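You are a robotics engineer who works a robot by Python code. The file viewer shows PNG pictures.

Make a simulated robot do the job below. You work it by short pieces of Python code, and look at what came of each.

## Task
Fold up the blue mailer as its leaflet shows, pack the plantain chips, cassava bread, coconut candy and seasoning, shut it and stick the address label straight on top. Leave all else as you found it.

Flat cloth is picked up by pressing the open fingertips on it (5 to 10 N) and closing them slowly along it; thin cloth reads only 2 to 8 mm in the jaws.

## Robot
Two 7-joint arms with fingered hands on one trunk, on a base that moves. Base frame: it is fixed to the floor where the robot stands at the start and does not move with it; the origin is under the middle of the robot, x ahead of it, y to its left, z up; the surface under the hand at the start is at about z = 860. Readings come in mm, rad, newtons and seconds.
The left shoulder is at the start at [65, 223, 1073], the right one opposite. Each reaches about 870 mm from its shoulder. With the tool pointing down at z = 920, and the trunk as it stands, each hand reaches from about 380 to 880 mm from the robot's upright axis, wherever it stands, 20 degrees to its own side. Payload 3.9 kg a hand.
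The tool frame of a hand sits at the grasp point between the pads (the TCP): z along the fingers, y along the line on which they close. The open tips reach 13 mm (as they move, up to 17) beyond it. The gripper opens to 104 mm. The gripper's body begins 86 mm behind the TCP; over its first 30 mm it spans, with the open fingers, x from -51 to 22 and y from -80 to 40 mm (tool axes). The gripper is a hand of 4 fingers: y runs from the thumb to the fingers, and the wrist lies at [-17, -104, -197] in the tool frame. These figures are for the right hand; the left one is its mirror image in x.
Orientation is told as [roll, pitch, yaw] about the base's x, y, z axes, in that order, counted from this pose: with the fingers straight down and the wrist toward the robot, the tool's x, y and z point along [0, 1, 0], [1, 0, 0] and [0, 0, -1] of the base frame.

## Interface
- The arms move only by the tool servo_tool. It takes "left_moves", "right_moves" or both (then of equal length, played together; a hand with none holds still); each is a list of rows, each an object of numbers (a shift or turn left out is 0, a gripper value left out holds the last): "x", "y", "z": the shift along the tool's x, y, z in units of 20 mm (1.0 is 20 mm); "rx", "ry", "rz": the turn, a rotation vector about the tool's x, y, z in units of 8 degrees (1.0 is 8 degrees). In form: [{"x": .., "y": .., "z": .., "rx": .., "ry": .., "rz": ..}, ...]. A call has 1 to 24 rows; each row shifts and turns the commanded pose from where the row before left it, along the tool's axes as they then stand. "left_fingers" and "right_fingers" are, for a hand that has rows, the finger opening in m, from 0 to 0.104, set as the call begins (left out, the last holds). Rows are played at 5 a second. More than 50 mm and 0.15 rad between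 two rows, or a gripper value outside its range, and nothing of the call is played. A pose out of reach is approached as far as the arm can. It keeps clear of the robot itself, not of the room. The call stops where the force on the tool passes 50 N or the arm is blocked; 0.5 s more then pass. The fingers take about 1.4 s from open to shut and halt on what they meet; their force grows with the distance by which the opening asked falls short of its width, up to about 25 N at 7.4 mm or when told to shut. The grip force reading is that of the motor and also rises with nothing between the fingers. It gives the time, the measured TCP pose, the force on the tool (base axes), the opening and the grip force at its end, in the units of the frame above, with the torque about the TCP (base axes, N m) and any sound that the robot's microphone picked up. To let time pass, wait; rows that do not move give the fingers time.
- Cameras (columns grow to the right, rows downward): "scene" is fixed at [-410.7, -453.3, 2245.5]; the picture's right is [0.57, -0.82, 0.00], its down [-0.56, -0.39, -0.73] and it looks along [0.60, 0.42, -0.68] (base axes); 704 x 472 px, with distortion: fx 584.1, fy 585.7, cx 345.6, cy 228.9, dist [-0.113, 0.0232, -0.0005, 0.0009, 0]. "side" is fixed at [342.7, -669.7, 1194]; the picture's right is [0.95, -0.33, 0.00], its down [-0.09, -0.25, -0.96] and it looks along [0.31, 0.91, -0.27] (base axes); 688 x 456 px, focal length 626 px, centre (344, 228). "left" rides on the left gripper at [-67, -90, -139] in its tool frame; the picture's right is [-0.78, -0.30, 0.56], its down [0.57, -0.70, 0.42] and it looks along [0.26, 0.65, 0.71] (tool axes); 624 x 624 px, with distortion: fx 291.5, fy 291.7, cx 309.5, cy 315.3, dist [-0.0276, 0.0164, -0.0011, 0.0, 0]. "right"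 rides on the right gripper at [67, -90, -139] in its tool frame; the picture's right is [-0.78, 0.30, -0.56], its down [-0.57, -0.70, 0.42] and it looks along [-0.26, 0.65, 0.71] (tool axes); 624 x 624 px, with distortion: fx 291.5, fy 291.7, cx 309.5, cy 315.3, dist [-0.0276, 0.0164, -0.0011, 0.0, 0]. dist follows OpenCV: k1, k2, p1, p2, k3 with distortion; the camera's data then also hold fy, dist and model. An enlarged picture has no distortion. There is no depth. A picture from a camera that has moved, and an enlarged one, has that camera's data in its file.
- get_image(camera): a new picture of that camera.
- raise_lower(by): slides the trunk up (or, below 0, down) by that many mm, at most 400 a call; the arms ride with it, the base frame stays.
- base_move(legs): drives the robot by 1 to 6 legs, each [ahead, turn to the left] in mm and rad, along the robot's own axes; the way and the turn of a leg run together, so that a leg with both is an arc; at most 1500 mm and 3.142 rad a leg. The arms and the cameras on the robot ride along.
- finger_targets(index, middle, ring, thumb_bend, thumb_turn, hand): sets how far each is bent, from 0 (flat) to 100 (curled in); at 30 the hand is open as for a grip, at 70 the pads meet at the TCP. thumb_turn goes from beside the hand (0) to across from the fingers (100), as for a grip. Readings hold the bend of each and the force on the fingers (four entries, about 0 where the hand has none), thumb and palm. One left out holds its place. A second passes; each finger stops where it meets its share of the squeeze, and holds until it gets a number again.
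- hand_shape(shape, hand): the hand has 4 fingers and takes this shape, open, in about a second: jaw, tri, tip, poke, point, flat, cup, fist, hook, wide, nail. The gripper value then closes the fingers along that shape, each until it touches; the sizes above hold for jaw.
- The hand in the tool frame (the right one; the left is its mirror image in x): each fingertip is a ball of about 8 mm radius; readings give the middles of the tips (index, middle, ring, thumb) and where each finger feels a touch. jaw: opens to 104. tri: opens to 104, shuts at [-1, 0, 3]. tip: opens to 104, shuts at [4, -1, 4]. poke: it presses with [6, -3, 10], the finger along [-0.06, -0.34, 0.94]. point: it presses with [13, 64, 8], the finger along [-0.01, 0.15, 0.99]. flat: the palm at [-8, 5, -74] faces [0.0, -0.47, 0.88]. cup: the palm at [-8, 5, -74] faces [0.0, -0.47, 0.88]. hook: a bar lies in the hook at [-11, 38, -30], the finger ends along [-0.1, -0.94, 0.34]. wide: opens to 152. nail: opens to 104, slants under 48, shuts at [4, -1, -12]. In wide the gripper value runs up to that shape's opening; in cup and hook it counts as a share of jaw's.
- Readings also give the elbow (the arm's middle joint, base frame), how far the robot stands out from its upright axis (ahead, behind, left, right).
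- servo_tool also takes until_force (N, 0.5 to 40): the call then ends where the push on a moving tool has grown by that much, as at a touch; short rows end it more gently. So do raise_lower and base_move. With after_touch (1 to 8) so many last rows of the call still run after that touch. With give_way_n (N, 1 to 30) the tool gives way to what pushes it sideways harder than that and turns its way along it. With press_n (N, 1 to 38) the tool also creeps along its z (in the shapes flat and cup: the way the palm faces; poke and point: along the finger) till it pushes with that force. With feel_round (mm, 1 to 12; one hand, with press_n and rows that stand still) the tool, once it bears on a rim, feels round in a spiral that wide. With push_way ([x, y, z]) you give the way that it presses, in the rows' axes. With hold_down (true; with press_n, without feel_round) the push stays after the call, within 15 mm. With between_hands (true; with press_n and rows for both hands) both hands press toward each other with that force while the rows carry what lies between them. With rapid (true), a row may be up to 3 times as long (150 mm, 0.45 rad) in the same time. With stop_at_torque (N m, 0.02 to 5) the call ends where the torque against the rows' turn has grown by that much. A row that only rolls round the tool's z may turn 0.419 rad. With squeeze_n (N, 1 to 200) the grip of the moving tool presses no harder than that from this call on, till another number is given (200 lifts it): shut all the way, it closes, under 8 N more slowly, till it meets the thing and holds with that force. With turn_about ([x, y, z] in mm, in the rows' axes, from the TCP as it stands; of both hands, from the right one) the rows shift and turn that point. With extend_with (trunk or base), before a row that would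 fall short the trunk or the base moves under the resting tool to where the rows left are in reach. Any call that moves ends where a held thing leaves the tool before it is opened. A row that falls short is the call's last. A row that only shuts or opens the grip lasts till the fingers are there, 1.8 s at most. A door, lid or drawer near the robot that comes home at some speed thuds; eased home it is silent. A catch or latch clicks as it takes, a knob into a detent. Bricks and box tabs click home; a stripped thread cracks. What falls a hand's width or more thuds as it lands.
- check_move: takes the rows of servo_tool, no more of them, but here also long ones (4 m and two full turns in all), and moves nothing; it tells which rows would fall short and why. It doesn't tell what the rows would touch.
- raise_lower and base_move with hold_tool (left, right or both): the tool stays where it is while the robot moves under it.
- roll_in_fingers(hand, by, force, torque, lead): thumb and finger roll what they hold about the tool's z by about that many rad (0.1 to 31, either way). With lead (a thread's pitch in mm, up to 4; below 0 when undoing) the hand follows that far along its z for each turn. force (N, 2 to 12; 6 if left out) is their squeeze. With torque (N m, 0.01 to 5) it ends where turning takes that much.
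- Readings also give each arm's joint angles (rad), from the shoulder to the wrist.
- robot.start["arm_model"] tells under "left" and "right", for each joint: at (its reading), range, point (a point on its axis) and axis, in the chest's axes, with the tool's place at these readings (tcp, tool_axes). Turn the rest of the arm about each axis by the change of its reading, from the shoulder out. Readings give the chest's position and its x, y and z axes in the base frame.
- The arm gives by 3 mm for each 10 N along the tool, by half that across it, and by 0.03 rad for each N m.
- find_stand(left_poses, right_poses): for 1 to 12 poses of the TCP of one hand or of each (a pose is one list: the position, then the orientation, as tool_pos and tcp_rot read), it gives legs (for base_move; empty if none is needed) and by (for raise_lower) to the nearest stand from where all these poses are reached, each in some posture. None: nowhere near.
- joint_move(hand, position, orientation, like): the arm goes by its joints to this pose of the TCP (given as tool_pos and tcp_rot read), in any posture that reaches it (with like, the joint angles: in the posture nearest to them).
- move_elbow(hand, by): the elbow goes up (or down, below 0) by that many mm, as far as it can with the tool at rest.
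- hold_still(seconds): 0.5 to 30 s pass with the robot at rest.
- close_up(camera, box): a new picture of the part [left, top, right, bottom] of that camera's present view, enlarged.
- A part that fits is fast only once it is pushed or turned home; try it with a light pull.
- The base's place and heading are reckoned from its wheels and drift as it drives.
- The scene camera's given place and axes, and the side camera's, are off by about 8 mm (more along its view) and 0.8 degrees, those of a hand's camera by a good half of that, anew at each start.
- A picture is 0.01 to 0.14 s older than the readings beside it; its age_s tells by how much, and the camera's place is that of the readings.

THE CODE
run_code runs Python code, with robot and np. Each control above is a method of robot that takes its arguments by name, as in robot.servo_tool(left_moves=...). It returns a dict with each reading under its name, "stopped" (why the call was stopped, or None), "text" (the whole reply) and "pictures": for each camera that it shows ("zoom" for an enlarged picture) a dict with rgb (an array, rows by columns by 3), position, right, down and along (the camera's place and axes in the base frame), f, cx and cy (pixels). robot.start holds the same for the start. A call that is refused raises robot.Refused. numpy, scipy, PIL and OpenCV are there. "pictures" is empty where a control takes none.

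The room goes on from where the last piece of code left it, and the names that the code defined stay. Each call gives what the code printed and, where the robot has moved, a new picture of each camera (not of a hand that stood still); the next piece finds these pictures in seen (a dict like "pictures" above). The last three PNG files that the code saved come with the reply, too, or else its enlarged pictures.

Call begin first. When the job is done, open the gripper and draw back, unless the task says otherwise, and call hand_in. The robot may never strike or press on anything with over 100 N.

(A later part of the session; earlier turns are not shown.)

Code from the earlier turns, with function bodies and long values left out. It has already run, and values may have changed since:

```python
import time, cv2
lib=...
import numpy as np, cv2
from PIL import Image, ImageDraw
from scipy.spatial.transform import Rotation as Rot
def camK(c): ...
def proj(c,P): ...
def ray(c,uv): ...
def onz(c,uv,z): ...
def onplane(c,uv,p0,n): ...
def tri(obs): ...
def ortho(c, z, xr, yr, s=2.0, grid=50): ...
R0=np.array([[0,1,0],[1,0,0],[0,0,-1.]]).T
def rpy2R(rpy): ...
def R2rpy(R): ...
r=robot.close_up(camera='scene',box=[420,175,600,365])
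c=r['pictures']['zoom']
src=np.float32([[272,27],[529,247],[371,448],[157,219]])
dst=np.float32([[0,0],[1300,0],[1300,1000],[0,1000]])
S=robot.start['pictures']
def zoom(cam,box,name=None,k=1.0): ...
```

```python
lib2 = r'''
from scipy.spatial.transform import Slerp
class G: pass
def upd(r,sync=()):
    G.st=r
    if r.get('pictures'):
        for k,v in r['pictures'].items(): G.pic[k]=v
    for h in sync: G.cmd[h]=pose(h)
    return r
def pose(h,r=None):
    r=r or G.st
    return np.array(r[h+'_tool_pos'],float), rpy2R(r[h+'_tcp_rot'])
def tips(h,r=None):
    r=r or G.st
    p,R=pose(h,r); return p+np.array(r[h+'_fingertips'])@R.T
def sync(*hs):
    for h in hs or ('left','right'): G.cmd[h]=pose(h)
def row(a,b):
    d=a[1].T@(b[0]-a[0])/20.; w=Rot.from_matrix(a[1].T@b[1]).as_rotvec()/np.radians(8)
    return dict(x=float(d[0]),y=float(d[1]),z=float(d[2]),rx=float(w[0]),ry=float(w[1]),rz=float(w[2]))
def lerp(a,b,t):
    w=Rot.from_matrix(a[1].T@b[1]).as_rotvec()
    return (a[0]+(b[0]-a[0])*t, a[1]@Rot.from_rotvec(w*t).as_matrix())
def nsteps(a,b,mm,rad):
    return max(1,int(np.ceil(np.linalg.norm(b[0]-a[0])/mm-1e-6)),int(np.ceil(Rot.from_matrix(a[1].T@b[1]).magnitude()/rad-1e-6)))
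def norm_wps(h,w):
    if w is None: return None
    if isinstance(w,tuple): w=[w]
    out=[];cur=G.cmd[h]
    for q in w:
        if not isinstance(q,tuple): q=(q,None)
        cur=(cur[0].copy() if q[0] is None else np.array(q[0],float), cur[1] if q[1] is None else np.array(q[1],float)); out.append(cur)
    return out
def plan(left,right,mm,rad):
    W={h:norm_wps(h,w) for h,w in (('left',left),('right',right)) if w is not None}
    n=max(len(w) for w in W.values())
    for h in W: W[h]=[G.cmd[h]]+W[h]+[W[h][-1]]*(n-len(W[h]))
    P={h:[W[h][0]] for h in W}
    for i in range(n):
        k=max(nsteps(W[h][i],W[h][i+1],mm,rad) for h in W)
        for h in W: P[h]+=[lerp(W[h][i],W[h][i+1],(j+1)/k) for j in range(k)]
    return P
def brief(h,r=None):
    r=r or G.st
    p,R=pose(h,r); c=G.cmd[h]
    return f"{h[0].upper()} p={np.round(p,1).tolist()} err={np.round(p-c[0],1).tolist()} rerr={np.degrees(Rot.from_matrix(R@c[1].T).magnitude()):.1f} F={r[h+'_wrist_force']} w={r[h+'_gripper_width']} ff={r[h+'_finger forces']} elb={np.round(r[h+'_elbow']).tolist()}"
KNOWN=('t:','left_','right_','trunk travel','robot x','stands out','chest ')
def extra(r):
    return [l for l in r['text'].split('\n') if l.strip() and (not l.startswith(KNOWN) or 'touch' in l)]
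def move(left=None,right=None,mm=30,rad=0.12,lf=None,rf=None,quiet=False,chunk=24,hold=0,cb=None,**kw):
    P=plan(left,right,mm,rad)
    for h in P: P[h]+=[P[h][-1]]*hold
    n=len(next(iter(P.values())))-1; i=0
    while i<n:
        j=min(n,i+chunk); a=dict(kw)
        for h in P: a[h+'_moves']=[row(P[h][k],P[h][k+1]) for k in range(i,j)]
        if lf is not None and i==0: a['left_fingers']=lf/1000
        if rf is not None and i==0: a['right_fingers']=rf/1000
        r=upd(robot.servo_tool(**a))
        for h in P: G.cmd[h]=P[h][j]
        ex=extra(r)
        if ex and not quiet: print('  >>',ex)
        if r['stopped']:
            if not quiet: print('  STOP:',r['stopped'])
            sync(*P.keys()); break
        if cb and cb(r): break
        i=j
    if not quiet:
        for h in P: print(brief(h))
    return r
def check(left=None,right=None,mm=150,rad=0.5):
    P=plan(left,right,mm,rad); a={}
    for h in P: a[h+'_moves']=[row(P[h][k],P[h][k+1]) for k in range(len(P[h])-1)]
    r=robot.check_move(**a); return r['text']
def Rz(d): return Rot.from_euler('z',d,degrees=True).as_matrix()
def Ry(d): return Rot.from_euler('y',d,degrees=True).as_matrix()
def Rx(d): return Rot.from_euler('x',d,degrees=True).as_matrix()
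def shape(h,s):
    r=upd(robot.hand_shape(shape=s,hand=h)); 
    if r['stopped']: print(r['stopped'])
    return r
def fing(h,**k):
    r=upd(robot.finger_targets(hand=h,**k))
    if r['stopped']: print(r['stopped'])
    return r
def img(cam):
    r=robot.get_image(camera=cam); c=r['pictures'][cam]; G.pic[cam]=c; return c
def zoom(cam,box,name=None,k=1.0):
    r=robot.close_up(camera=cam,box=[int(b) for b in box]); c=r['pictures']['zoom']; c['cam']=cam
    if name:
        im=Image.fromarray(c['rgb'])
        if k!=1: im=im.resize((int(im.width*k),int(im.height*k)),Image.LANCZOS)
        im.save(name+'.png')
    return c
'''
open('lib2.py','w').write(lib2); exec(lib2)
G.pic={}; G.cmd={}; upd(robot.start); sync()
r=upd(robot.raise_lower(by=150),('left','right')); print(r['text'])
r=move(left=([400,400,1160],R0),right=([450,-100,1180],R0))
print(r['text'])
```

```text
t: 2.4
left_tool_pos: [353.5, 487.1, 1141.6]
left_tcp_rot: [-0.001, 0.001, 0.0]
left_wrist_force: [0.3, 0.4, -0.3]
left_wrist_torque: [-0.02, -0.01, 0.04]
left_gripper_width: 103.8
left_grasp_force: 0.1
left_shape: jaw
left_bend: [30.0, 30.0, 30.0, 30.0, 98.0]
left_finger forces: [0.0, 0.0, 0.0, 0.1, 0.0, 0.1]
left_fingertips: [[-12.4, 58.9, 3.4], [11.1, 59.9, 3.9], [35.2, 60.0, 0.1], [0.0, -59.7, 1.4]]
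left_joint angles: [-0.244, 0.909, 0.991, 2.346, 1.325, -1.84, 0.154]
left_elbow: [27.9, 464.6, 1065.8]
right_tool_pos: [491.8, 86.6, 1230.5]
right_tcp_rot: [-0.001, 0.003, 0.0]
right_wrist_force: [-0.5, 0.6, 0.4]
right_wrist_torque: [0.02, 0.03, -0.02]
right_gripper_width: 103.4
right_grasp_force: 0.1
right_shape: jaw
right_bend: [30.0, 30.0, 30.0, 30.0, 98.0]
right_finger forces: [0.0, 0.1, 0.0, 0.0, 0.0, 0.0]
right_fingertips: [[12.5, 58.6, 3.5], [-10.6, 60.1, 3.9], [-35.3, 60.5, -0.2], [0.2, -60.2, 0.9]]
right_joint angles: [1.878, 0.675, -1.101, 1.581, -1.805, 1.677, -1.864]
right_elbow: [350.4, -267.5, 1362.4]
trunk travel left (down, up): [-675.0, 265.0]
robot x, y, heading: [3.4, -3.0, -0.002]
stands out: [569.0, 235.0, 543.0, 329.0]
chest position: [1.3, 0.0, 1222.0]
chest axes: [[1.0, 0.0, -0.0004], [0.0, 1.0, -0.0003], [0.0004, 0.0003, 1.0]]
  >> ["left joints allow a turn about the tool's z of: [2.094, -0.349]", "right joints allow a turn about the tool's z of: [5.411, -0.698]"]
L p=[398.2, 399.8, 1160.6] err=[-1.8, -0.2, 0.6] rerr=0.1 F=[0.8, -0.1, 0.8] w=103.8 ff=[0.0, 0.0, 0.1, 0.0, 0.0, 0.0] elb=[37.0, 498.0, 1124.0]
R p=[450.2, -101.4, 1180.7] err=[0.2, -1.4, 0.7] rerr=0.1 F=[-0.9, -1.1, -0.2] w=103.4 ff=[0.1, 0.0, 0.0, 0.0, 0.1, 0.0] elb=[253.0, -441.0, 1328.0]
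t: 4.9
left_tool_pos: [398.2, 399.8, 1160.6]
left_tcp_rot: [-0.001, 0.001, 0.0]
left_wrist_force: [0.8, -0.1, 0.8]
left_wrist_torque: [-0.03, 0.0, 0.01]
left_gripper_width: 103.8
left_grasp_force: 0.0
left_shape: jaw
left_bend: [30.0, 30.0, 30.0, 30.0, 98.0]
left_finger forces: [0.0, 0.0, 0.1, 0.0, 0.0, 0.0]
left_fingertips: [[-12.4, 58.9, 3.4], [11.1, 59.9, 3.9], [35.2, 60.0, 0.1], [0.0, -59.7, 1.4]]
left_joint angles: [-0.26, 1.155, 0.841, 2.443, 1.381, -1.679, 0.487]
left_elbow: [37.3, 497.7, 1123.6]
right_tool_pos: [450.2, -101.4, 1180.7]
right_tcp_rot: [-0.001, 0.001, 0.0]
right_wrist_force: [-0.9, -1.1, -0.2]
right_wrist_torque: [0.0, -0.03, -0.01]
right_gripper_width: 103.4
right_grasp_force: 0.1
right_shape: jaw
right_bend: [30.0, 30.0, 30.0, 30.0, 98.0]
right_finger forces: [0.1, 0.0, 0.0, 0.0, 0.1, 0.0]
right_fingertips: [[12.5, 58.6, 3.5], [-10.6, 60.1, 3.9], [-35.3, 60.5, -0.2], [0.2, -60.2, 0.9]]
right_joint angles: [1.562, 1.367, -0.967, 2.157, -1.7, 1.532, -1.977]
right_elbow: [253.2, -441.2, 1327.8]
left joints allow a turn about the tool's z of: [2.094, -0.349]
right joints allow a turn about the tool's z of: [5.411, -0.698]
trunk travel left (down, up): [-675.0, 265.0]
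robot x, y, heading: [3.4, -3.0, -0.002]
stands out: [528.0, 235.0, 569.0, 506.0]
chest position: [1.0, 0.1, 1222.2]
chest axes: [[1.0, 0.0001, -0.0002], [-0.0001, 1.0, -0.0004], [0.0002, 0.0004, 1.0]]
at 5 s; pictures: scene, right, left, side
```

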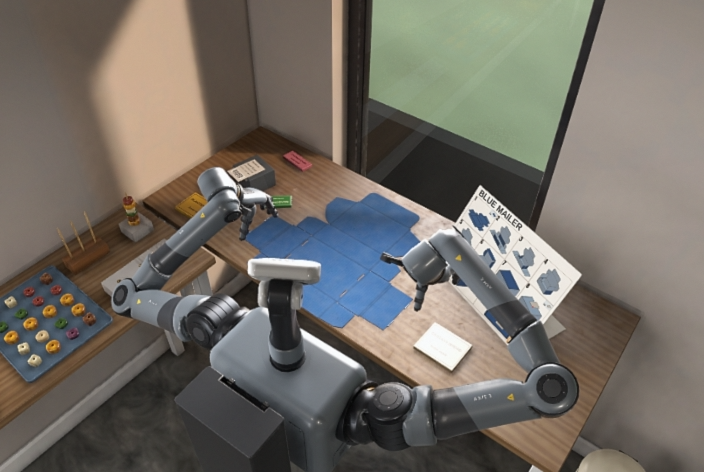

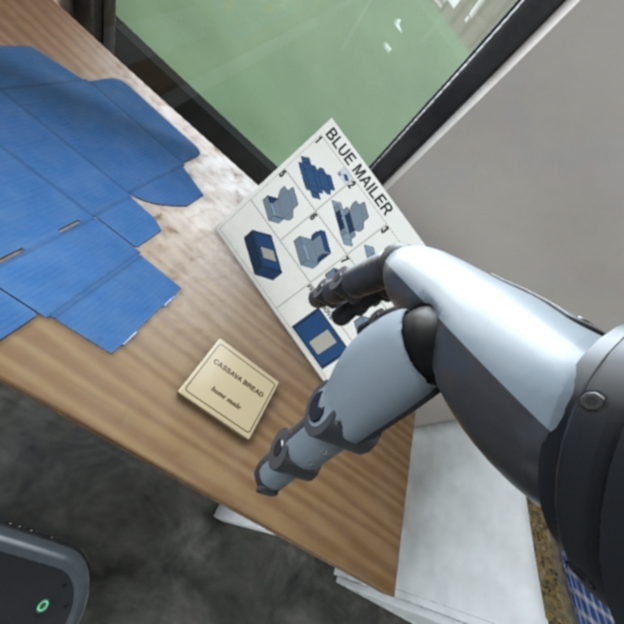

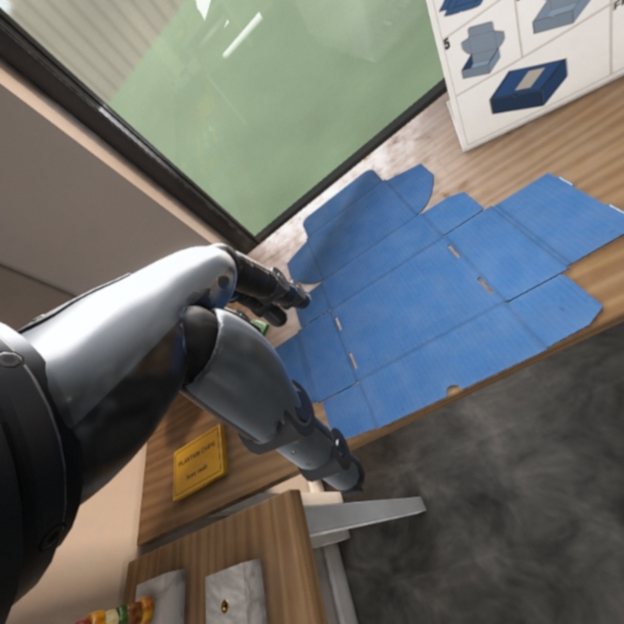

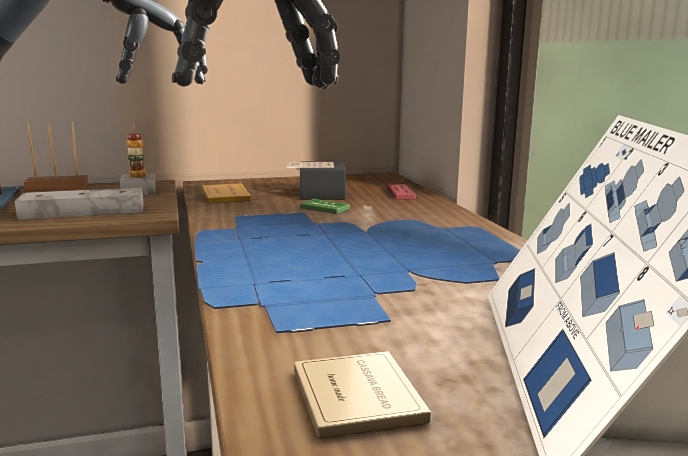

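```python
KNOWN=KNOWN+('left joints','right joints','at ')
r=upd(robot.raise_lower(by=60),('left','right'))
r=move(left=([430,250,1230],R0),right=([430,-200,1230],R0))
r=upd(robot.base_move(legs=[[0,1.45],[290,0],[0,-1.51]]),('left','right'))
print(r['text'])
```

```text
>> ['left hand out of reach, approached as far as the arm can: row 5 (row 5: joint 1, 4 at its end (1 is at the shoulder); short by 25.0 mm and 0.0 rad)']
L p=[421.6, 301.5, 1226.8] err=[-8.4, 51.5, -3.2] rerr=0.1 F=[0.9, 0.2, -0.5] w=103.8 ff=[0.0, 0.0, 0.0, 0.0, 0.0, 0.0] elb=[23.0, 498.0, 1364.0]
R p=[432.0, -183.1, 1232.9] err=[2.0, 16.9, 2.9] rerr=0.1 F=[-0.1, -0.1, -0.4] w=103.4 ff=[0.0, 0.0, 0.1, 0.0, 0.0, 0.0] elb=[141.0, -489.0, 1393.0]
t: 17.9
left_tool_pos: [486.7, 544.2, 1227.2]
left_tcp_rot: [0.001, 0.001, -0.094]
left_wrist_force: [-0.2, 0.1, 0.1]
left_wrist_torque: [-0.01, -0.02, -0.01]
left_gripper_width: 103.8
left_grasp_force: 0.0
left_shape: jaw
left_bend: [30.0, 30.0, 30.0, 30.0, 98.0]
left_finger forces: [0.1, 0.0, 0.0, 0.1, 0.1, 0.1]
left_fingertips: [[-12.4, 58.9, 3.4], [11.1, 59.9, 3.9], [35.2, 60.0, 0.1], [0.0, -59.7, 1.4]]
left_joint angles: [-1.098, 1.644, 1.442, 2.515, 1.527, -1.192, 0.862]
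left_elbow: [104.6, 779.6, 1357.8]
right_tool_pos: [454.7, 60.9, 1233.2]
right_tcp_rot: [0.001, 0.0, -0.092]
right_wrist_force: [0.1, 0.6, 0.8]
right_wrist_torque: [0.01, -0.01, -0.01]
right_gripper_width: 103.9
right_grasp_force: 0.1
right_shape: jaw
right_bend: [30.0, 30.0, 30.0, 30.0, 98.0]
right_finger forces: [0.0, 0.0, 0.0, 0.1, 0.0, 0.0]
right_fingertips: [[12.5, 58.6, 3.5], [-10.6, 60.1, 3.9], [-35.3, 60.5, -0.2], [0.2, -60.2, 0.9]]
right_joint angles: [1.428, 1.772, -0.927, 2.279, -1.56, 1.326, -2.196]
right_elbow: [138.2, -215.5, 1394.9]
trunk travel left (down, up): [-736.0, 204.0]
robot x, y, heading: [45.4, 284.1, -0.09]
stands out: [510.0, 237.0, 577.0, 562.0]
chest position: [41.2, 284.0, 1282.5]
chest axes: [[0.9959, -0.0906, -0.0002], [0.0906, 0.9959, 0.0001], [0.0002, -0.0001, 1.0]]
at 18 s; pictures: scene, right, left, side
```

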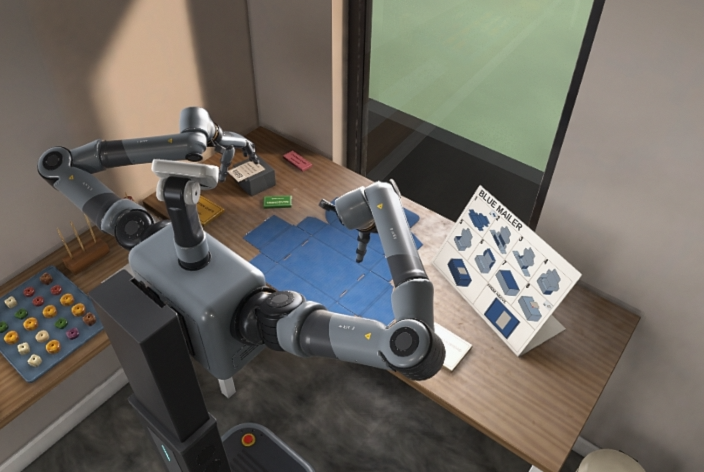

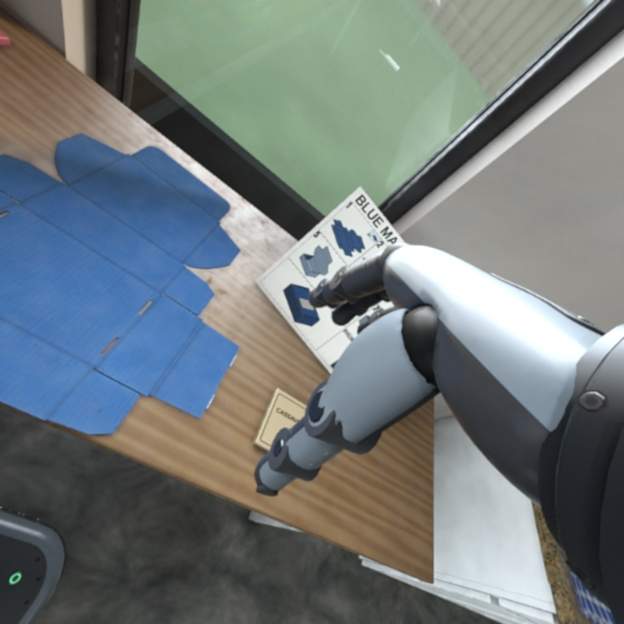

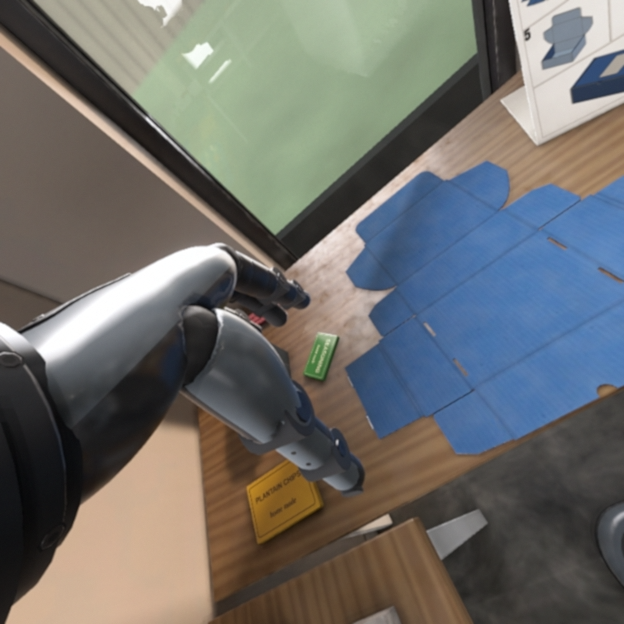

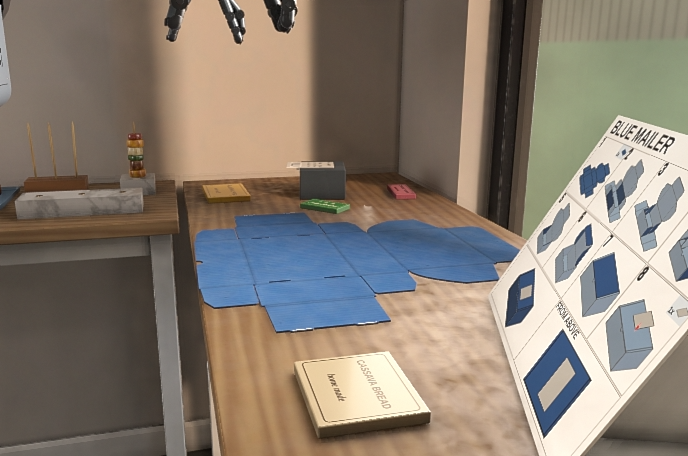

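```python
lib2=lib2.replace("        if r['stopped']:\n            if not quiet: print('  STOP:'","        if r['stopped'] or 'out of reach' in r['text']:\n            if not quiet: print('  STOP:'").replace("KNOWN=('t:',","KNOWN=('left joints','right joints','at ','t:',").replace("class G: pass","if 'G' not in globals():\n    class G: pass")
open('lib2.py','w').write(lib2); exec(lib2)
lib3=r'''
AM=robot.start['arm_model']
def _rod(a,t):
    K=np.array([[0,-a[2],a[1]],[a[2],0,-a[0]],[-a[1],a[0],0]]); return np.eye(3)+np.sin(t)*K+(1-np.cos(t))*K@K
_M={h:dict(at=np.array(AM[h]['at']),P=np.array(AM[h]['point']),A=np.array(AM[h]['axis'])/np.linalg.norm(AM[h]['axis'],axis=1)[:,None],rg=np.array(AM[h]['range']),tcp=np.array(AM[h]['tcp']),R=np.array(AM[h]['tool_axes']).T) for h in AM}
def chest():
    return np.array(G.st['chest position'],float), np.array(G.st['chest axes'],float).T
def fk(h,q,ch=None):
    m=_M[h]; t,R=ch or chest(); t=t.copy(); R=R.copy(); P=[];A=[]
    for i in range(7):
        P.append(R@m['P'][i]+t); A.append(R@m['A'][i])
        Ri=_rod(m['A'][i],q[i]-m['at'][i]); t=t+R@(m['P'][i]-Ri@m['P'][i]); R=R@Ri
    return R@m['tcp']+t, R@m['R'], np.array(P), np.array(A)
def ik(h,p,Rt,q0,ch=None,it=60,center=0.05):
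    m=_M[h]; q=np.array(q0,float); lo,hi=m['rg'][:,0]+0.03,m['rg'][:,1]-0.03; mid=(lo+hi)/2; ch=ch or chest()
    for k in range(it):
        x,R,P,A=fk(h,q,ch)
        e=np.r_[(p-x)/300,Rot.from_matrix(Rt@R.T).as_rotvec()]
        J=np.r_[np.cross(A,x-P).T/300,A.T]
        u=(q-mid)/((hi-lo)/2); w=1/(1+20*np.abs(u)**12)
        Jp=(w[:,None]*J.T)@np.linalg.inv((J*w)@J.T+1e-3*np.eye(6))
        dq=Jp@e
        if k<it-8: dq+=(np.eye(7)-Jp@J)@(-center*8*u**5)
        n=np.abs(dq).max()
        if n>0.3: dq*=0.3/n
        q=np.clip(q+dq,lo,hi)
    x,R,P,A=fk(h,q,ch)
    return q,np.linalg.norm(p-x),np.degrees(Rot.from_matrix(Rt@R.T).magnitude())
def margin(h,q):
    m=_M[h]; return np.minimum(q-m['rg'][:,0],m['rg'][:,1]-q)
def qnow(h): return np.array(G.st[h+'_joint angles'],float)
def iks(h,p,Rt,n=12,ch=None,seed=0):
    rng=np.random.default_rng(seed); m=_M[h]; out=[]
    for i in range(n):
        q0=qnow(h) if i==0 else m['rg'][:,0]+(m['rg'][:,1]-m['rg'][:,0])*rng.uniform(.15,.85,7)
        q,e,a=ik(h,np.array(p,float),Rt,q0,ch)
        if e<2 and a<1 and all(np.abs(q-o).max()>0.5 for o in out): out.append(q)
    return out
def jmove(h,p,R,like=None):
    a=dict(hand=h,position=[float(x) for x in p],orientation=[float(x) for x in R2rpy(R)])
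    if like is not None: a['like']=[float(x) for x in like]
    r=upd(robot.joint_move(**a)); G.cmd[h]=(np.array(p,float),R)
    if r['stopped']: print('STOP',r['stopped']); sync(h)
    print(brief(h),np.round(qnow(h),2),extra(r)); return r
'''
open('lib3.py','w').write(lib3); exec(lib3)
for h in ('left','right'):
    x,R,P,A=fk(h,qnow(h)); p,Rm=pose(h); print(x-p,np.degrees(Rot.from_matrix(R@Rm.T).as_rotvec())); print(np.round(P))
RB=Rz(-4)
for h,p in (('left',[600,450,1100]),('right',[580,150,1100])):
    t=time.time()
    for q in iks(h,p,RB@R0,16):
        print(h,np.round(q,2),round(margin(h,q).min(),2),np.round(fk(h,q)[2][3]))
    print(time.time()-t)
```

```text
[ 0.32904313  1.48498203 -0.98530775] [-0.00947802  0.04441621 -0.19796671]
[[ 125.  430. 1283.]
 [ 112.  498. 1293.]
 [ 103.  583. 1310.]
 [ 108.  781. 1360.]
 [ 197.  715. 1379.]
 [ 385.  572. 1423.]
 [ 418.  569. 1379.]]
[ 0.59639455  0.58108777 -0.79678665] [-0.003429    0.01040955  0.04416892]
[[  97.  125. 1283.]
 [ 111.   59. 1299.]
 [ 112.  -25. 1324.]
 [ 141. -215. 1393.]
 [ 231. -154. 1424.]
 [ 350.   54. 1429.]
 [ 383.   51. 1385.]]
left [-0.81  2.38  0.67  2.23  1.1  -0.7   1.48] 0.18 [ 265.  691. 1448.]
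left [ 1.34  1.55 -1.28  2.01 -1.9   1.03 -2.2 ] 0.5 [ 291.  741. 1358.]
left [ 0.44 -0.14  0.03  2.12 -0.2  -1.88  0.01] 0.12 [ 274.  436. 1034.]
left [-0.86  2.42  0.78  1.86 -1.58  0.68 -2.19] 0.15 [ 273.  683. 1449.]
left [ 0.57  1.25 -0.57  2.3   0.83 -1.4   1.08] 0.21 [ 284.  742. 1219.]
left [ 1.03  1.54 -1.1   2.34  0.94 -1.13  1.27] 0.17 [ 282.  751. 1322.]
0.4946167469024658
right [ 1.7   1.16 -1.57  1.92 -1.93  1.09 -1.9 ] 0.6 [ 303. -141. 1390.]
right [ 1.25  1.13 -1.26  2.24  0.86 -1.35  1.45] 0.27 [ 298. -164. 1298.]
right [ 0.47 -0.15 -0.3   2.01 -0.25 -1.86  0.31] 0.15 [ 246.  106. 1039.]
0.35777974128723145
at 18 s; pictures: none, as the robot has not moved
```

```python
jmove('left',[560,560,1230],RB@R0,like=[1.34,1.55,-1.28,2.01,-1.9,1.03,-2.2])
VIEWS=[]
def snap(h):
    c=img(h); c=dict(c); c['cam']=h; c['pose']=pose(h); VIEWS.append(c); return c
r=upd(robot.raise_lower(by=-80),('left','right'))
move(left=([600,560,1080],RB@R0),right=([570,110,1080],RB@R0)); snap('left'); snap('right')
print(qnow('left'),qnow('right'))
print(G.pic['left']['position'],G.pic['left']['right'],G.pic['left']['along'])
```

```text
L p=[559.0, 561.0, 1230.6] err=[-1.0, 1.0, 0.6] rerr=0.2 F=[-0.2, 0.2, 0.0] w=103.9 ff=[0.0, 0.0, 0.0, 0.0, 0.0, 0.1] elb=[169.0, 763.0, 1402.0] [ 1.21  2.   -0.98  2.   -1.4   1.07 -2.7 ] []
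L p=[602.6, 558.9, 1079.5] err=[2.6, -1.1, -0.5] rerr=0.1 F=[0.7, 0.0, 0.3] w=103.9 ff=[0.1, 0.1, 0.0, 0.0, 0.0, 0.0] elb=[210.0, 763.0, 1294.0]
R p=[570.7, 108.6, 1079.1] err=[0.7, -1.4, -0.9] rerr=0.3 F=[0.2, 0.0, 0.4] w=103.9 ff=[0.1, 0.0, 0.0, 0.1, 0.1, 0.0] elb=[272.0, -182.0, 1268.0]
[ 1.033  1.841 -0.955  1.92  -1.573  0.953 -2.641] [ 1.386  1.292 -1.084  1.953 -1.901  1.307 -2.131]
[ 506.9  498.1 1219.3] [-0.3514 -0.7527 -0.5568] [ 0.6649  0.2182 -0.7143]
at 27 s; pictures: scene, right, left, side
```

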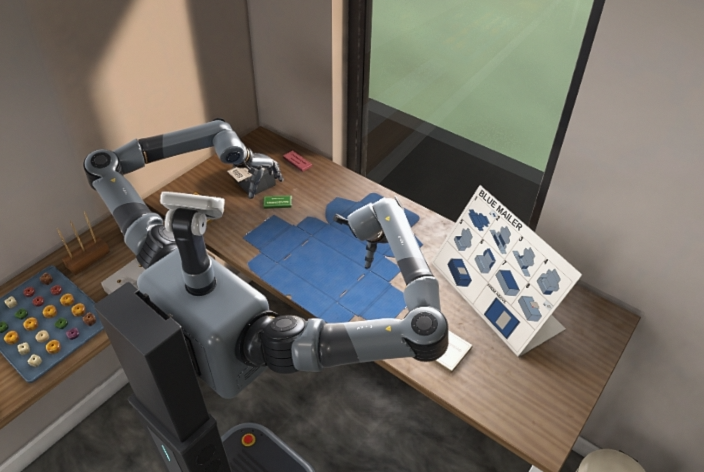

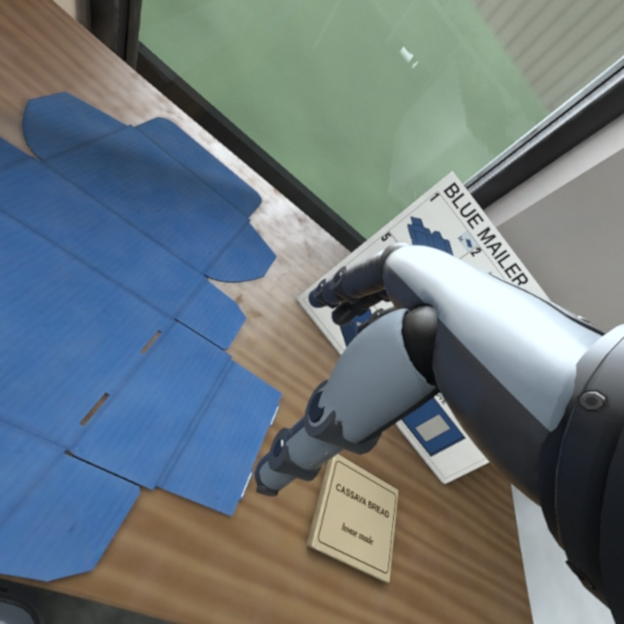

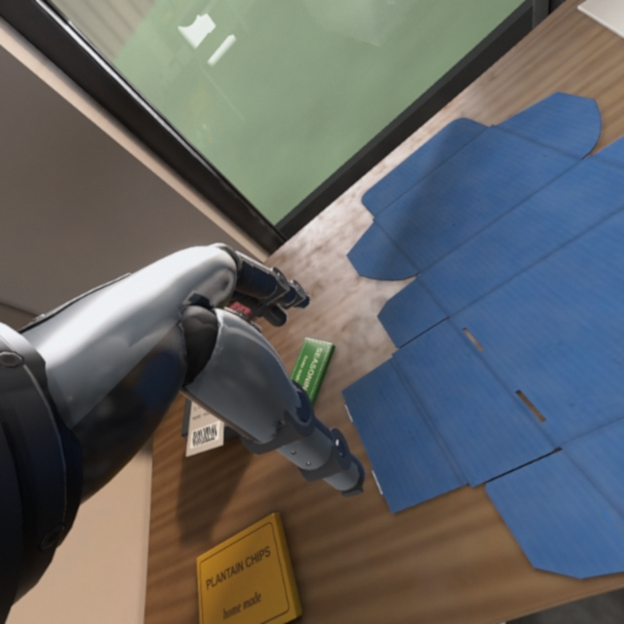

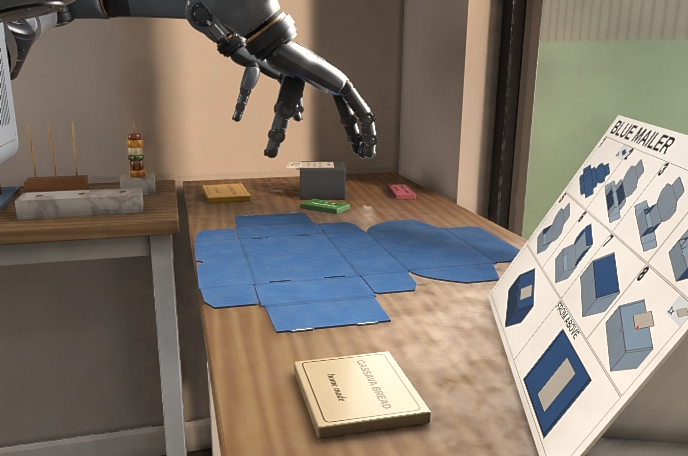

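```python
def mir(R):  # mirror a right-hand orientation to the left hand (about the xz plane)
    M=np.diag([1,-1,1.]); return M@R@np.diag([-1,1,1.])
def B(p): # rough box frame -> base
    return RB@np.array([p[0],p[1],0.])+np.array([595,330,p[2]])
poses=[((0,-200,1100),Rz(40)@R0),((40,-90,1010),Rz(60)@R0),((-60,-120,1150),Rz(20)@Ry(15)@R0),((100,-150,1080),Rz(20)@Ry(-10)@R0),((-30,-120,1000),Rz(10)@R0),((80,-140,1100),Rz(80)@R0)]
move(left=(B((-40,330,1150)),RB@R0),quiet=True)
for p,R in poses:
    move(right=(B(p),RB@R)); time.sleep(0.3); snap('right')
move(right=(B((-40,-280,1150)),RB@R0),quiet=True)
for p,R in poses:
    move(left=(B((p[0],-p[1],p[2])),RB@mir(R))); time.sleep(0.3); snap('left')
move(left=(B((-40,330,1150)),RB@R0),quiet=True)
W=Image.new('RGB',(7*200,400))
for i,c in enumerate(sorted(VIEWS,key=lambda c:c['cam'])):
    W.paste(Image.fromarray(c['rgb']).resize((200,200)),((i%7)*200,(i//7)*200))
W.save('a.png')
```

```text
R p=[581.0, 128.2, 1098.2] err=[-0.0, -2.3, -1.8] rerr=2.6 F=[-0.3, -0.3, 0.3] w=103.9 ff=[0.0, 0.1, 0.0, 0.1, 0.0, 0.1] elb=[266.0, -186.0, 1242.0]
  >> ['right hand out of reach, approached as far as the arm can: row 1 (row 1: joint 7 at its end (1 is at the shoulder); short by 27.0 mm and 0.07 rad)']
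  STOP: None
R p=[582.4, 129.7, 1096.2] err=[0.0, 0.0, 0.0] rerr=0.0 F=[-0.5, 0.8, 0.9] w=103.9 ff=[0.1, 0.0, 0.1, 0.0, 0.0, 0.0] elb=[270.0, -182.0, 1230.0]
R p=[527.6, 216.4, 1149.5] err=[0.8, 1.9, -0.5] rerr=0.4 F=[-0.1, -0.7, -0.3] w=103.9 ff=[0.1, 0.1, 0.0, 0.0, 0.0, 0.0] elb=[338.0, -112.0, 1279.0]
R p=[682.6, 174.2, 1081.3] err=[-1.7, 0.8, 1.3] rerr=0.4 F=[-0.7, 0.3, 0.1] w=103.9 ff=[0.1, 0.0, 0.0, 0.0, 0.0, 0.1] elb=[328.0, -135.0, 1231.0]
R p=[556.2, 216.3, 1000.9] err=[-0.5, 3.9, 0.9] rerr=0.5 F=[0.1, 0.2, -0.5] w=103.9 ff=[0.0, 0.1, 0.0, 0.0, 0.0, 0.0] elb=[328.0, -133.0, 1218.0]
  >> ['right hand out of reach, approached as far as the arm can: row 6 (row 6: joint 7 at its end (1 is at the shoulder); short by 11.0 mm and 0.087 rad)']
  STOP: None
R p=[607.8, 200.8, 1048.2] err=[0.0, 0.0, 0.0] rerr=0.0 F=[0.4, 0.0, -0.3] w=103.9 ff=[0.0, 0.0, 0.0, 0.0, 0.0, 0.0] elb=[320.0, -144.0, 1236.0]
  >> ['left hand out of reach, approached as far as the arm can: row 1 (row 1: joint 7 at its end (1 is at the shoulder); short by 18.0 mm and 0.087 rad)']
  STOP: None
L p=[580.7, 657.2, 1146.9] err=[0.0, 0.0, 0.0] rerr=0.0 F=[-0.3, -0.3, 0.3] w=103.9 ff=[0.0, 0.1, 0.1, 0.0, 0.1, 0.1] elb=[175.0, 788.0, 1217.0]
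  >> ['left hand out of reach, approached as far as the arm can: row 1 (row 1: joint 7 at its end (1 is at the shoulder); short by 27.0 mm and 0.105 rad)']
  STOP: None
L p=[578.9, 655.0, 1146.0] err=[0.0, 0.0, 0.0] rerr=0.0 F=[0.3, -0.1, -0.5] w=103.9 ff=[0.1, 0.1, 0.1, 0.1, 0.1, 0.0] elb=[174.0, 788.0, 1217.0]
L p=[544.3, 453.9, 1152.1] err=[0.8, 0.0, 2.1] rerr=0.2 F=[1.3, -0.9, -0.4] w=103.9 ff=[0.0, 0.1, 0.0, 0.0, 0.0, 0.0] elb=[231.0, 691.0, 1391.0]
  >> ['left hand out of reach, approached as far as the arm can: row 4 (row 4: joint 1, 7 at its end (1 is at the shoulder); short by 20.0 mm and 0.052 rad)']
  STOP: None
L p=[632.6, 462.3, 1113.7] err=[0.0, 0.0, 0.0] rerr=0.0 F=[0.2, 0.6, 0.1] w=103.9 ff=[0.1, 0.0, 0.0, 0.0, 0.0, 0.0] elb=[265.0, 714.0, 1336.0]
L p=[575.2, 453.2, 997.9] err=[1.8, 1.4, -2.1] rerr=0.4 F=[0.2, -1.3, -0.5] w=103.9 ff=[0.0, 0.0, 0.0, 0.0, 0.0, 0.0] elb=[260.0, 704.0, 1354.0]
  >> ['left hand out of reach, approached as far as the arm can: row 3 (row 3: joint 1, 7 at its end (1 is at the shoulder); short by 10.0 mm and 0.087 rad)']
  STOP: None
L p=[598.0, 453.8, 1021.9] err=[0.0, 0.0, 0.0] rerr=0.0 F=[-0.3, 0.5, 0.0] w=103.9 ff=[0.0, 0.0, 0.0, 0.1, 0.1, 0.0] elb=[259.0, 716.0, 1332.0]
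at 52 s; pictures: scene, right, left, side, a.png
```

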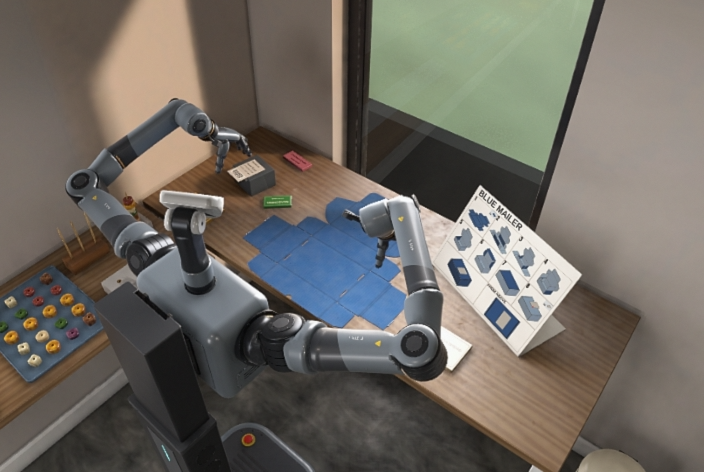

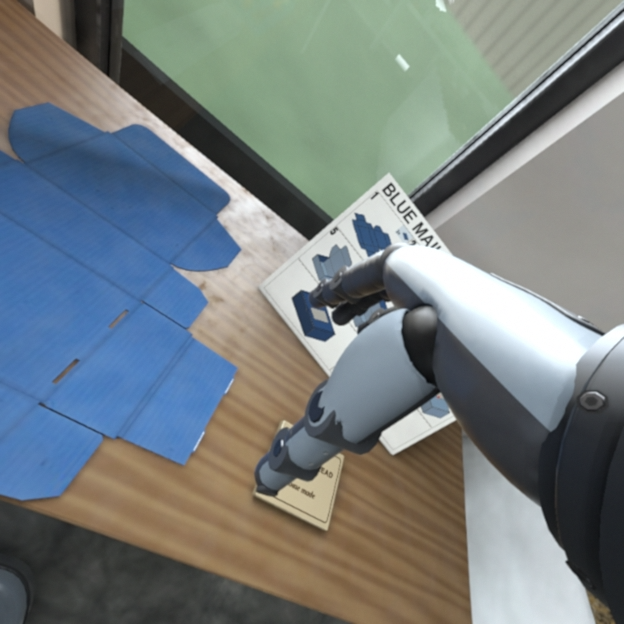

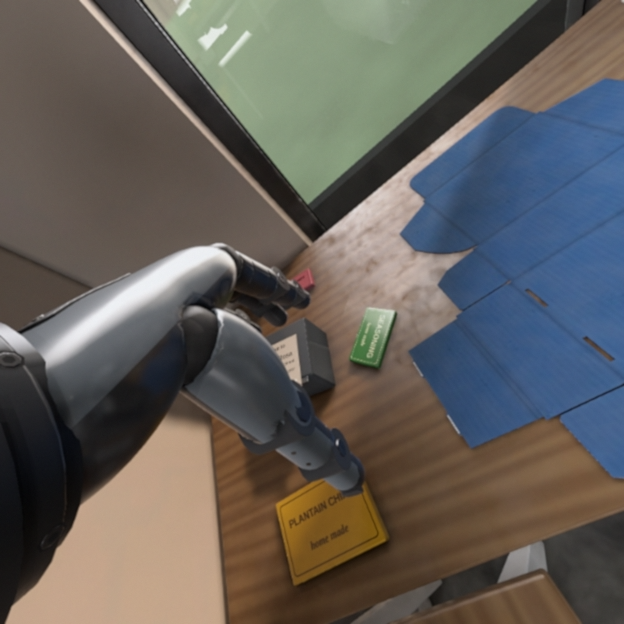

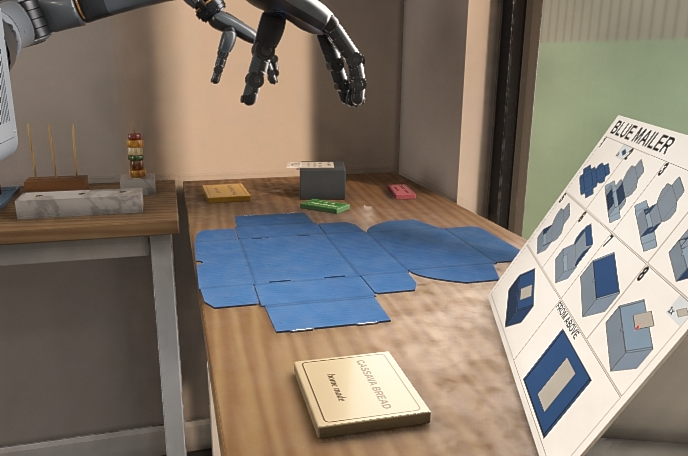

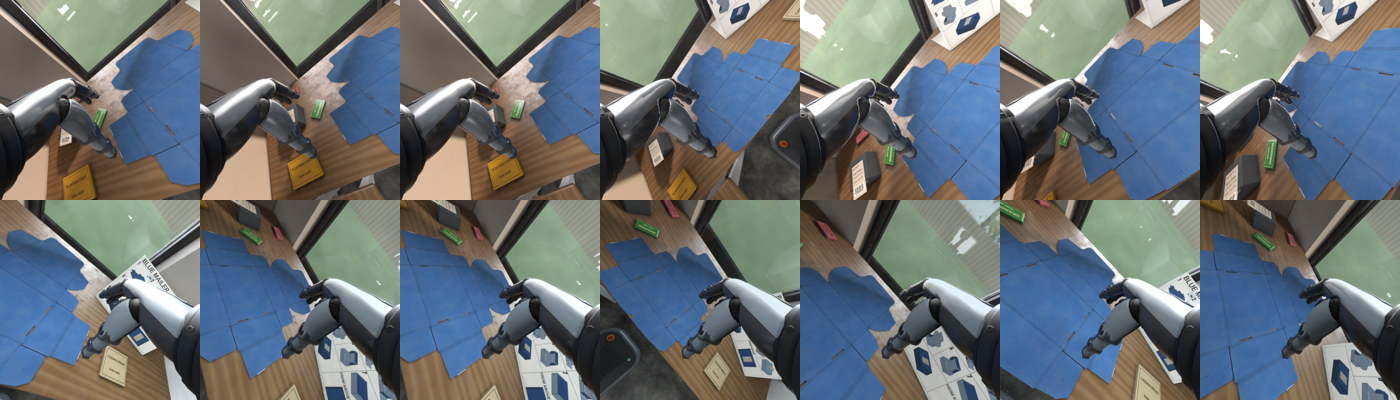

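```python
import pickle
FS=dict(img('scene'));FS['cam']='scene'; FD=dict(img('side'));FD['cam']='side'
ZV=[zoom('scene',[235,185,430,335]),zoom('side',[185,205,420,345]),zoom('side',[330,195,540,310])]
print([ (i,c['cam']) for i,c in enumerate(VIEWS)])
ortho(VIEWS[10],863,(400,1030),(0,680),1.6,grid=50).save('a.png')
ortho(VIEWS[4],863,(400,1030),(0,680),1.6,grid=50).save('b.png')
```

```text
[(0, 'left'), (1, 'right'), (2, 'right'), (3, 'right'), (4, 'right'), (5, 'right'), (6, 'right'), (7, 'right'), (8, 'left'), (9, 'left'), (10, 'left'), (11, 'left'), (12, 'left'), (13, 'left')]
at 52 s; pictures: a.png, b.png
```

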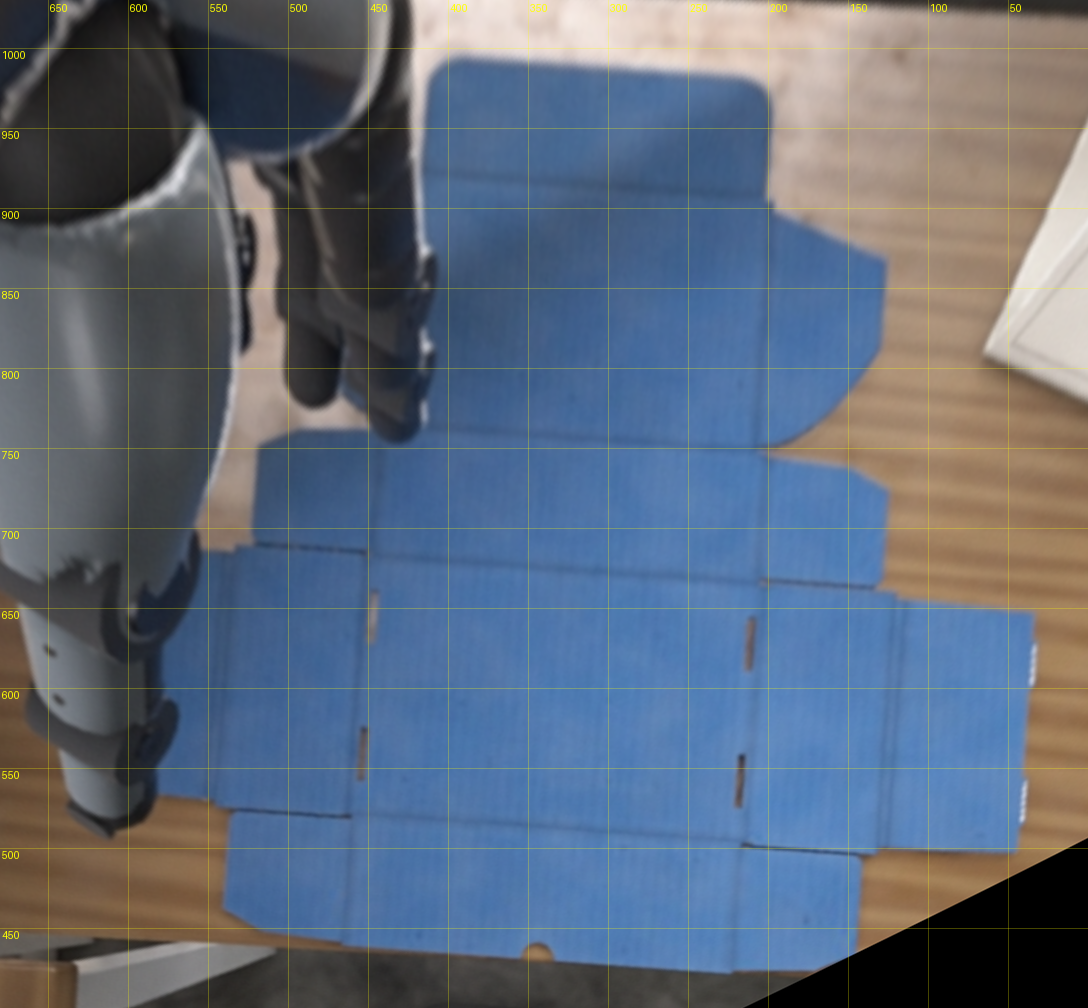

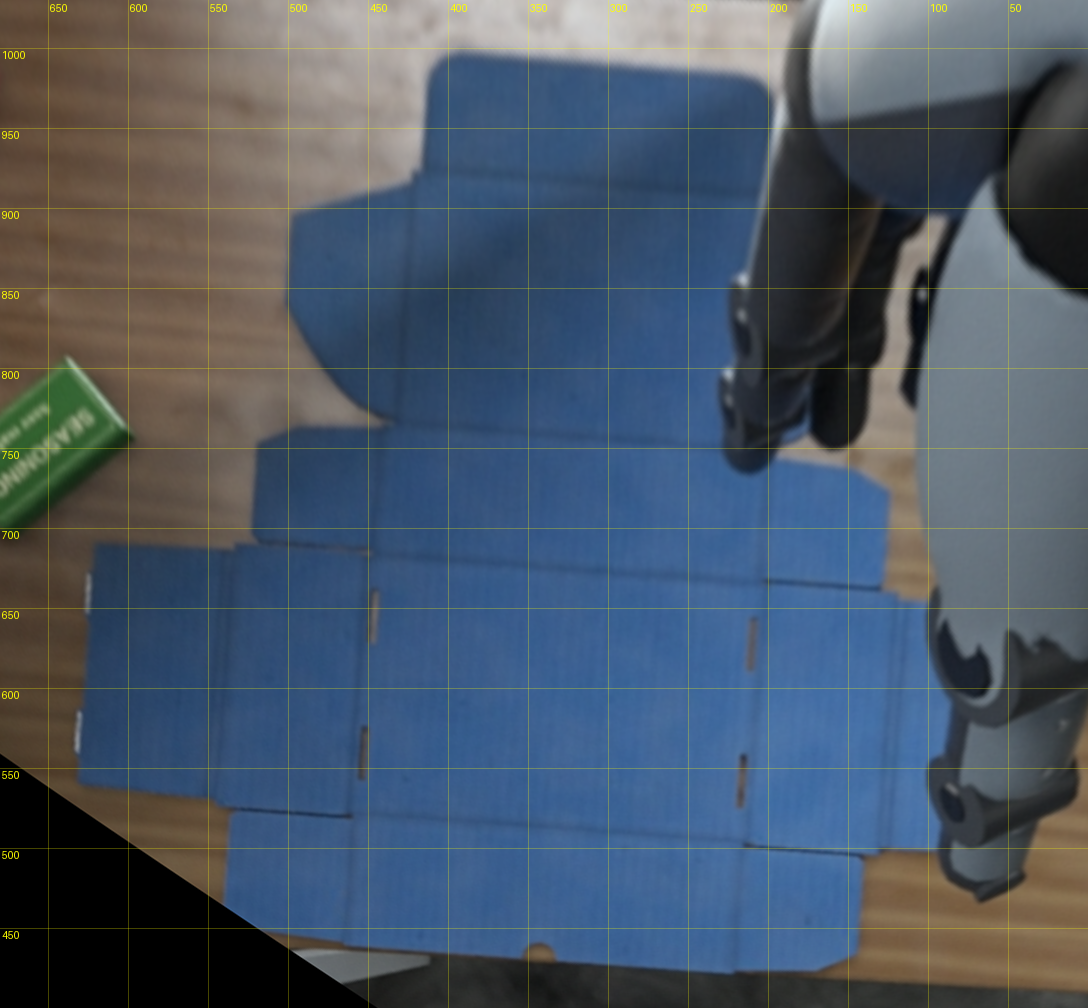

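```python
from scipy.optimize import least_squares
def patch(c,ctr,half,s=2.,z=863):
    xs=ctr[0]+np.arange(half,-half-1e-6,-1/s); ys=ctr[1]+np.arange(half,-half-1e-6,-1/s)
    X,Y=np.meshgrid(xs,ys,indexing='ij'); uv=proj(c,np.stack([X,Y,np.full_like(X,z)],-1)).astype(np.float32)
    h,w=c['rgb'].shape[:2]; ok=((uv[...,0]>1)&(uv[...,0]<w-2)&(uv[...,1]>1)&(uv[...,1]<h-2)).mean()
    im=cv2.remap(c['rgb'],uv[...,0],uv[...,1],cv2.INTER_LINEAR).astype(np.float32)
    f=(im[...,2]-im[...,0])/(im.sum(-1)+30)
    return cv2.GaussianBlur(f,(0,0),1.5),ok
FE=[(628,447,4),(560,454,4),(628,211,4),(542,218,4),(868,127,10),(897,498,4),(690,621,4),(647,35,10),(498,45,10),(538,631,4),(723,125,10),(753,518,4),(436,345,10),(990,408,4),(977,205,10),(902,199,10),(918,421,4),(465,540,10),(435,144,10),(748,195,10),(765,445,4),(690,528,4),(660,128,10),(498,140,10),(528,540,10)]
ALL=VIEWS+ZV
def corr_cam(c,x):
    # x: 6 corrections (mm, rad) in the frame of the nominal camera (for zoom: same axes)
    K,d,R,p=camK(c); R2=Rot.from_rotvec(x[3:]).as_matrix().T@R
    o=dict(c); o['position']=p+R.T@x[:3]; o['right'],o['down'],o['along']=R2; return o
CAL={k:np.zeros(6) for k in ('left','right','scene','side')}
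def gather(search):
    obs=[]
    for j,(x,y,ref) in enumerate(FE):
        T,_=patch(corr_cam(VIEWS[ref],CAL[VIEWS[ref]['cam']]),(x,y),20)
        for i,c in enumerate(ALL):
            cc=corr_cam(c,CAL[c['cam']]); s=search if c['cam'] in('scene','side') else 7
            _,ok=patch(cc,(x,y),20)
            if ok<0.999: continue
            I,_=patch(cc,(x,y),20+s); m=cv2.matchTemplate(I,T,cv2.TM_CCOEFF_NORMED); _,v,_,(a,b)=cv2.minMaxLoc(m)
            if v>0.85 and 0<a<m.shape[1]-1 and 0<b<m.shape[0]-1:
                P=np.array([x+s-b/2,y+s-a/2,863.]); obs.append((j,i,proj(cc,P),v))
    return obs
names=['left','right','scene','side']
def solve(obs):
    def res(v):
        cal={n:v[6*k:6*k+6] for k,n in enumerate(names)}; z=v[24]; pts=np.c_[v[25:].reshape(-1,2),np.full(len(FE),z)]
        cams=[corr_cam(c,cal[c['cam']]) for c in ALL]; r=[]
        for i,c in enumerate(cams):
            o=[q for q in obs if q[1]==i]
            if not o: continue
            P=pts[[q[0] for q in o]]; dist=np.linalg.norm(P-c['position'],axis=1)
            r.append(((proj(c,P)-np.array([q[2] for q in o]))*(dist/c['f'])[:,None]).ravel())
        for n in names:
            sg=(4,0.007) if n in('left','right') else (15,0.02)
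            r.append(np.r_[cal[n][:3]/sg[0],cal[n][3:]/sg[1]])
        r.append((pts[:,:2]-np.array(FE)[:,:2]).ravel()/50)
        return np.concatenate(r)
    v0=np.r_[np.concatenate([CAL[n] for n in names]),863,np.array(FE)[:,:2].ravel()]
    s=least_squares(res,v0,loss='soft_l1',x_scale=np.r_[np.tile([1,1,1,.002,.002,.002],4),np.ones(1+2*len(FE))])
    for k,n in enumerate(names): CAL[n]=s.x[6*k:6*k+6]
    print('rms',np.sqrt(np.mean(s.fun**2)),'z',s.x[24],{n:np.round(np.r_[CAL[n][:3],np.degrees(CAL[n][3:])],2).tolist() for n in names},[sum(q[1]==i for q in obs) for i in range(len(ALL))])
    return s.x
for s in (45,10):
    obs=gather(s); X=solve(obs)
print(np.round(X[25:].reshape(-1,2)-np.array(FE)[:,:2],1).tolist())
```

```text
rms 2.0335330792956876 z 868.1162061088751 {'left': [-1.6, -4.77, -5.51, -0.07, 0.06, 0.35], 'right': [1.33, -3.54, -4.64, -0.54, 0.19, 0.03], 'scene': [-7.79, -14.48, 11.94, -1.03, 0.43, -0.41], 'side': [-5.8, -9.45, 7.33, 0.02, 0.11, -0.48]} [15, 15, 17, 17, 18, 11, 14, 16, 13, 14, 18, 16, 12, 15, 21, 13, 10]
rms 1.0857758425449826 z 868.1851694824259 {'left': [-1.51, -4.68, -5.51, -0.01, 0.07, 0.38], 'right': [1.25, -3.49, -4.48, -0.56, 0.19, 0.06], 'scene': [-4.84, -10.36, 18.88, -0.92, 0.33, -0.32], 'side': [0.0, -0.0, -0.0, -0.0, 0.0, 0.0]} [15, 15, 17, 17, 18, 12, 13, 16, 14, 14, 18, 16, 13, 15, 18, 0, 0]
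[[-1.5, -2.2], [-1.1, -2.4], [-1.9, 0.6], [-0.5, 0.6], [-5.4, 3.2], [-5.3, -2.8], [-2.3, -3.6], [-1.9, 3.5], [-0.3, 4.5], [-1.6, -3.2], [-3.2, 3.2], [-3.3, -3.1], [0.5, 0.5], [-7.1, -1.9], [-6.3, 1.8], [-5.7, 1.7], [-5.8, -1.6], [0.3, -2.4], [1.0, 2.0], [-3.5, 1.8], [-3.0, -1.6], [-2.4, -2.8], [-1.9, 3.0], [-0.6, 3.2], [-0.6, -2.8]]
at 52 s; pictures: none, as the robot has not moved
```

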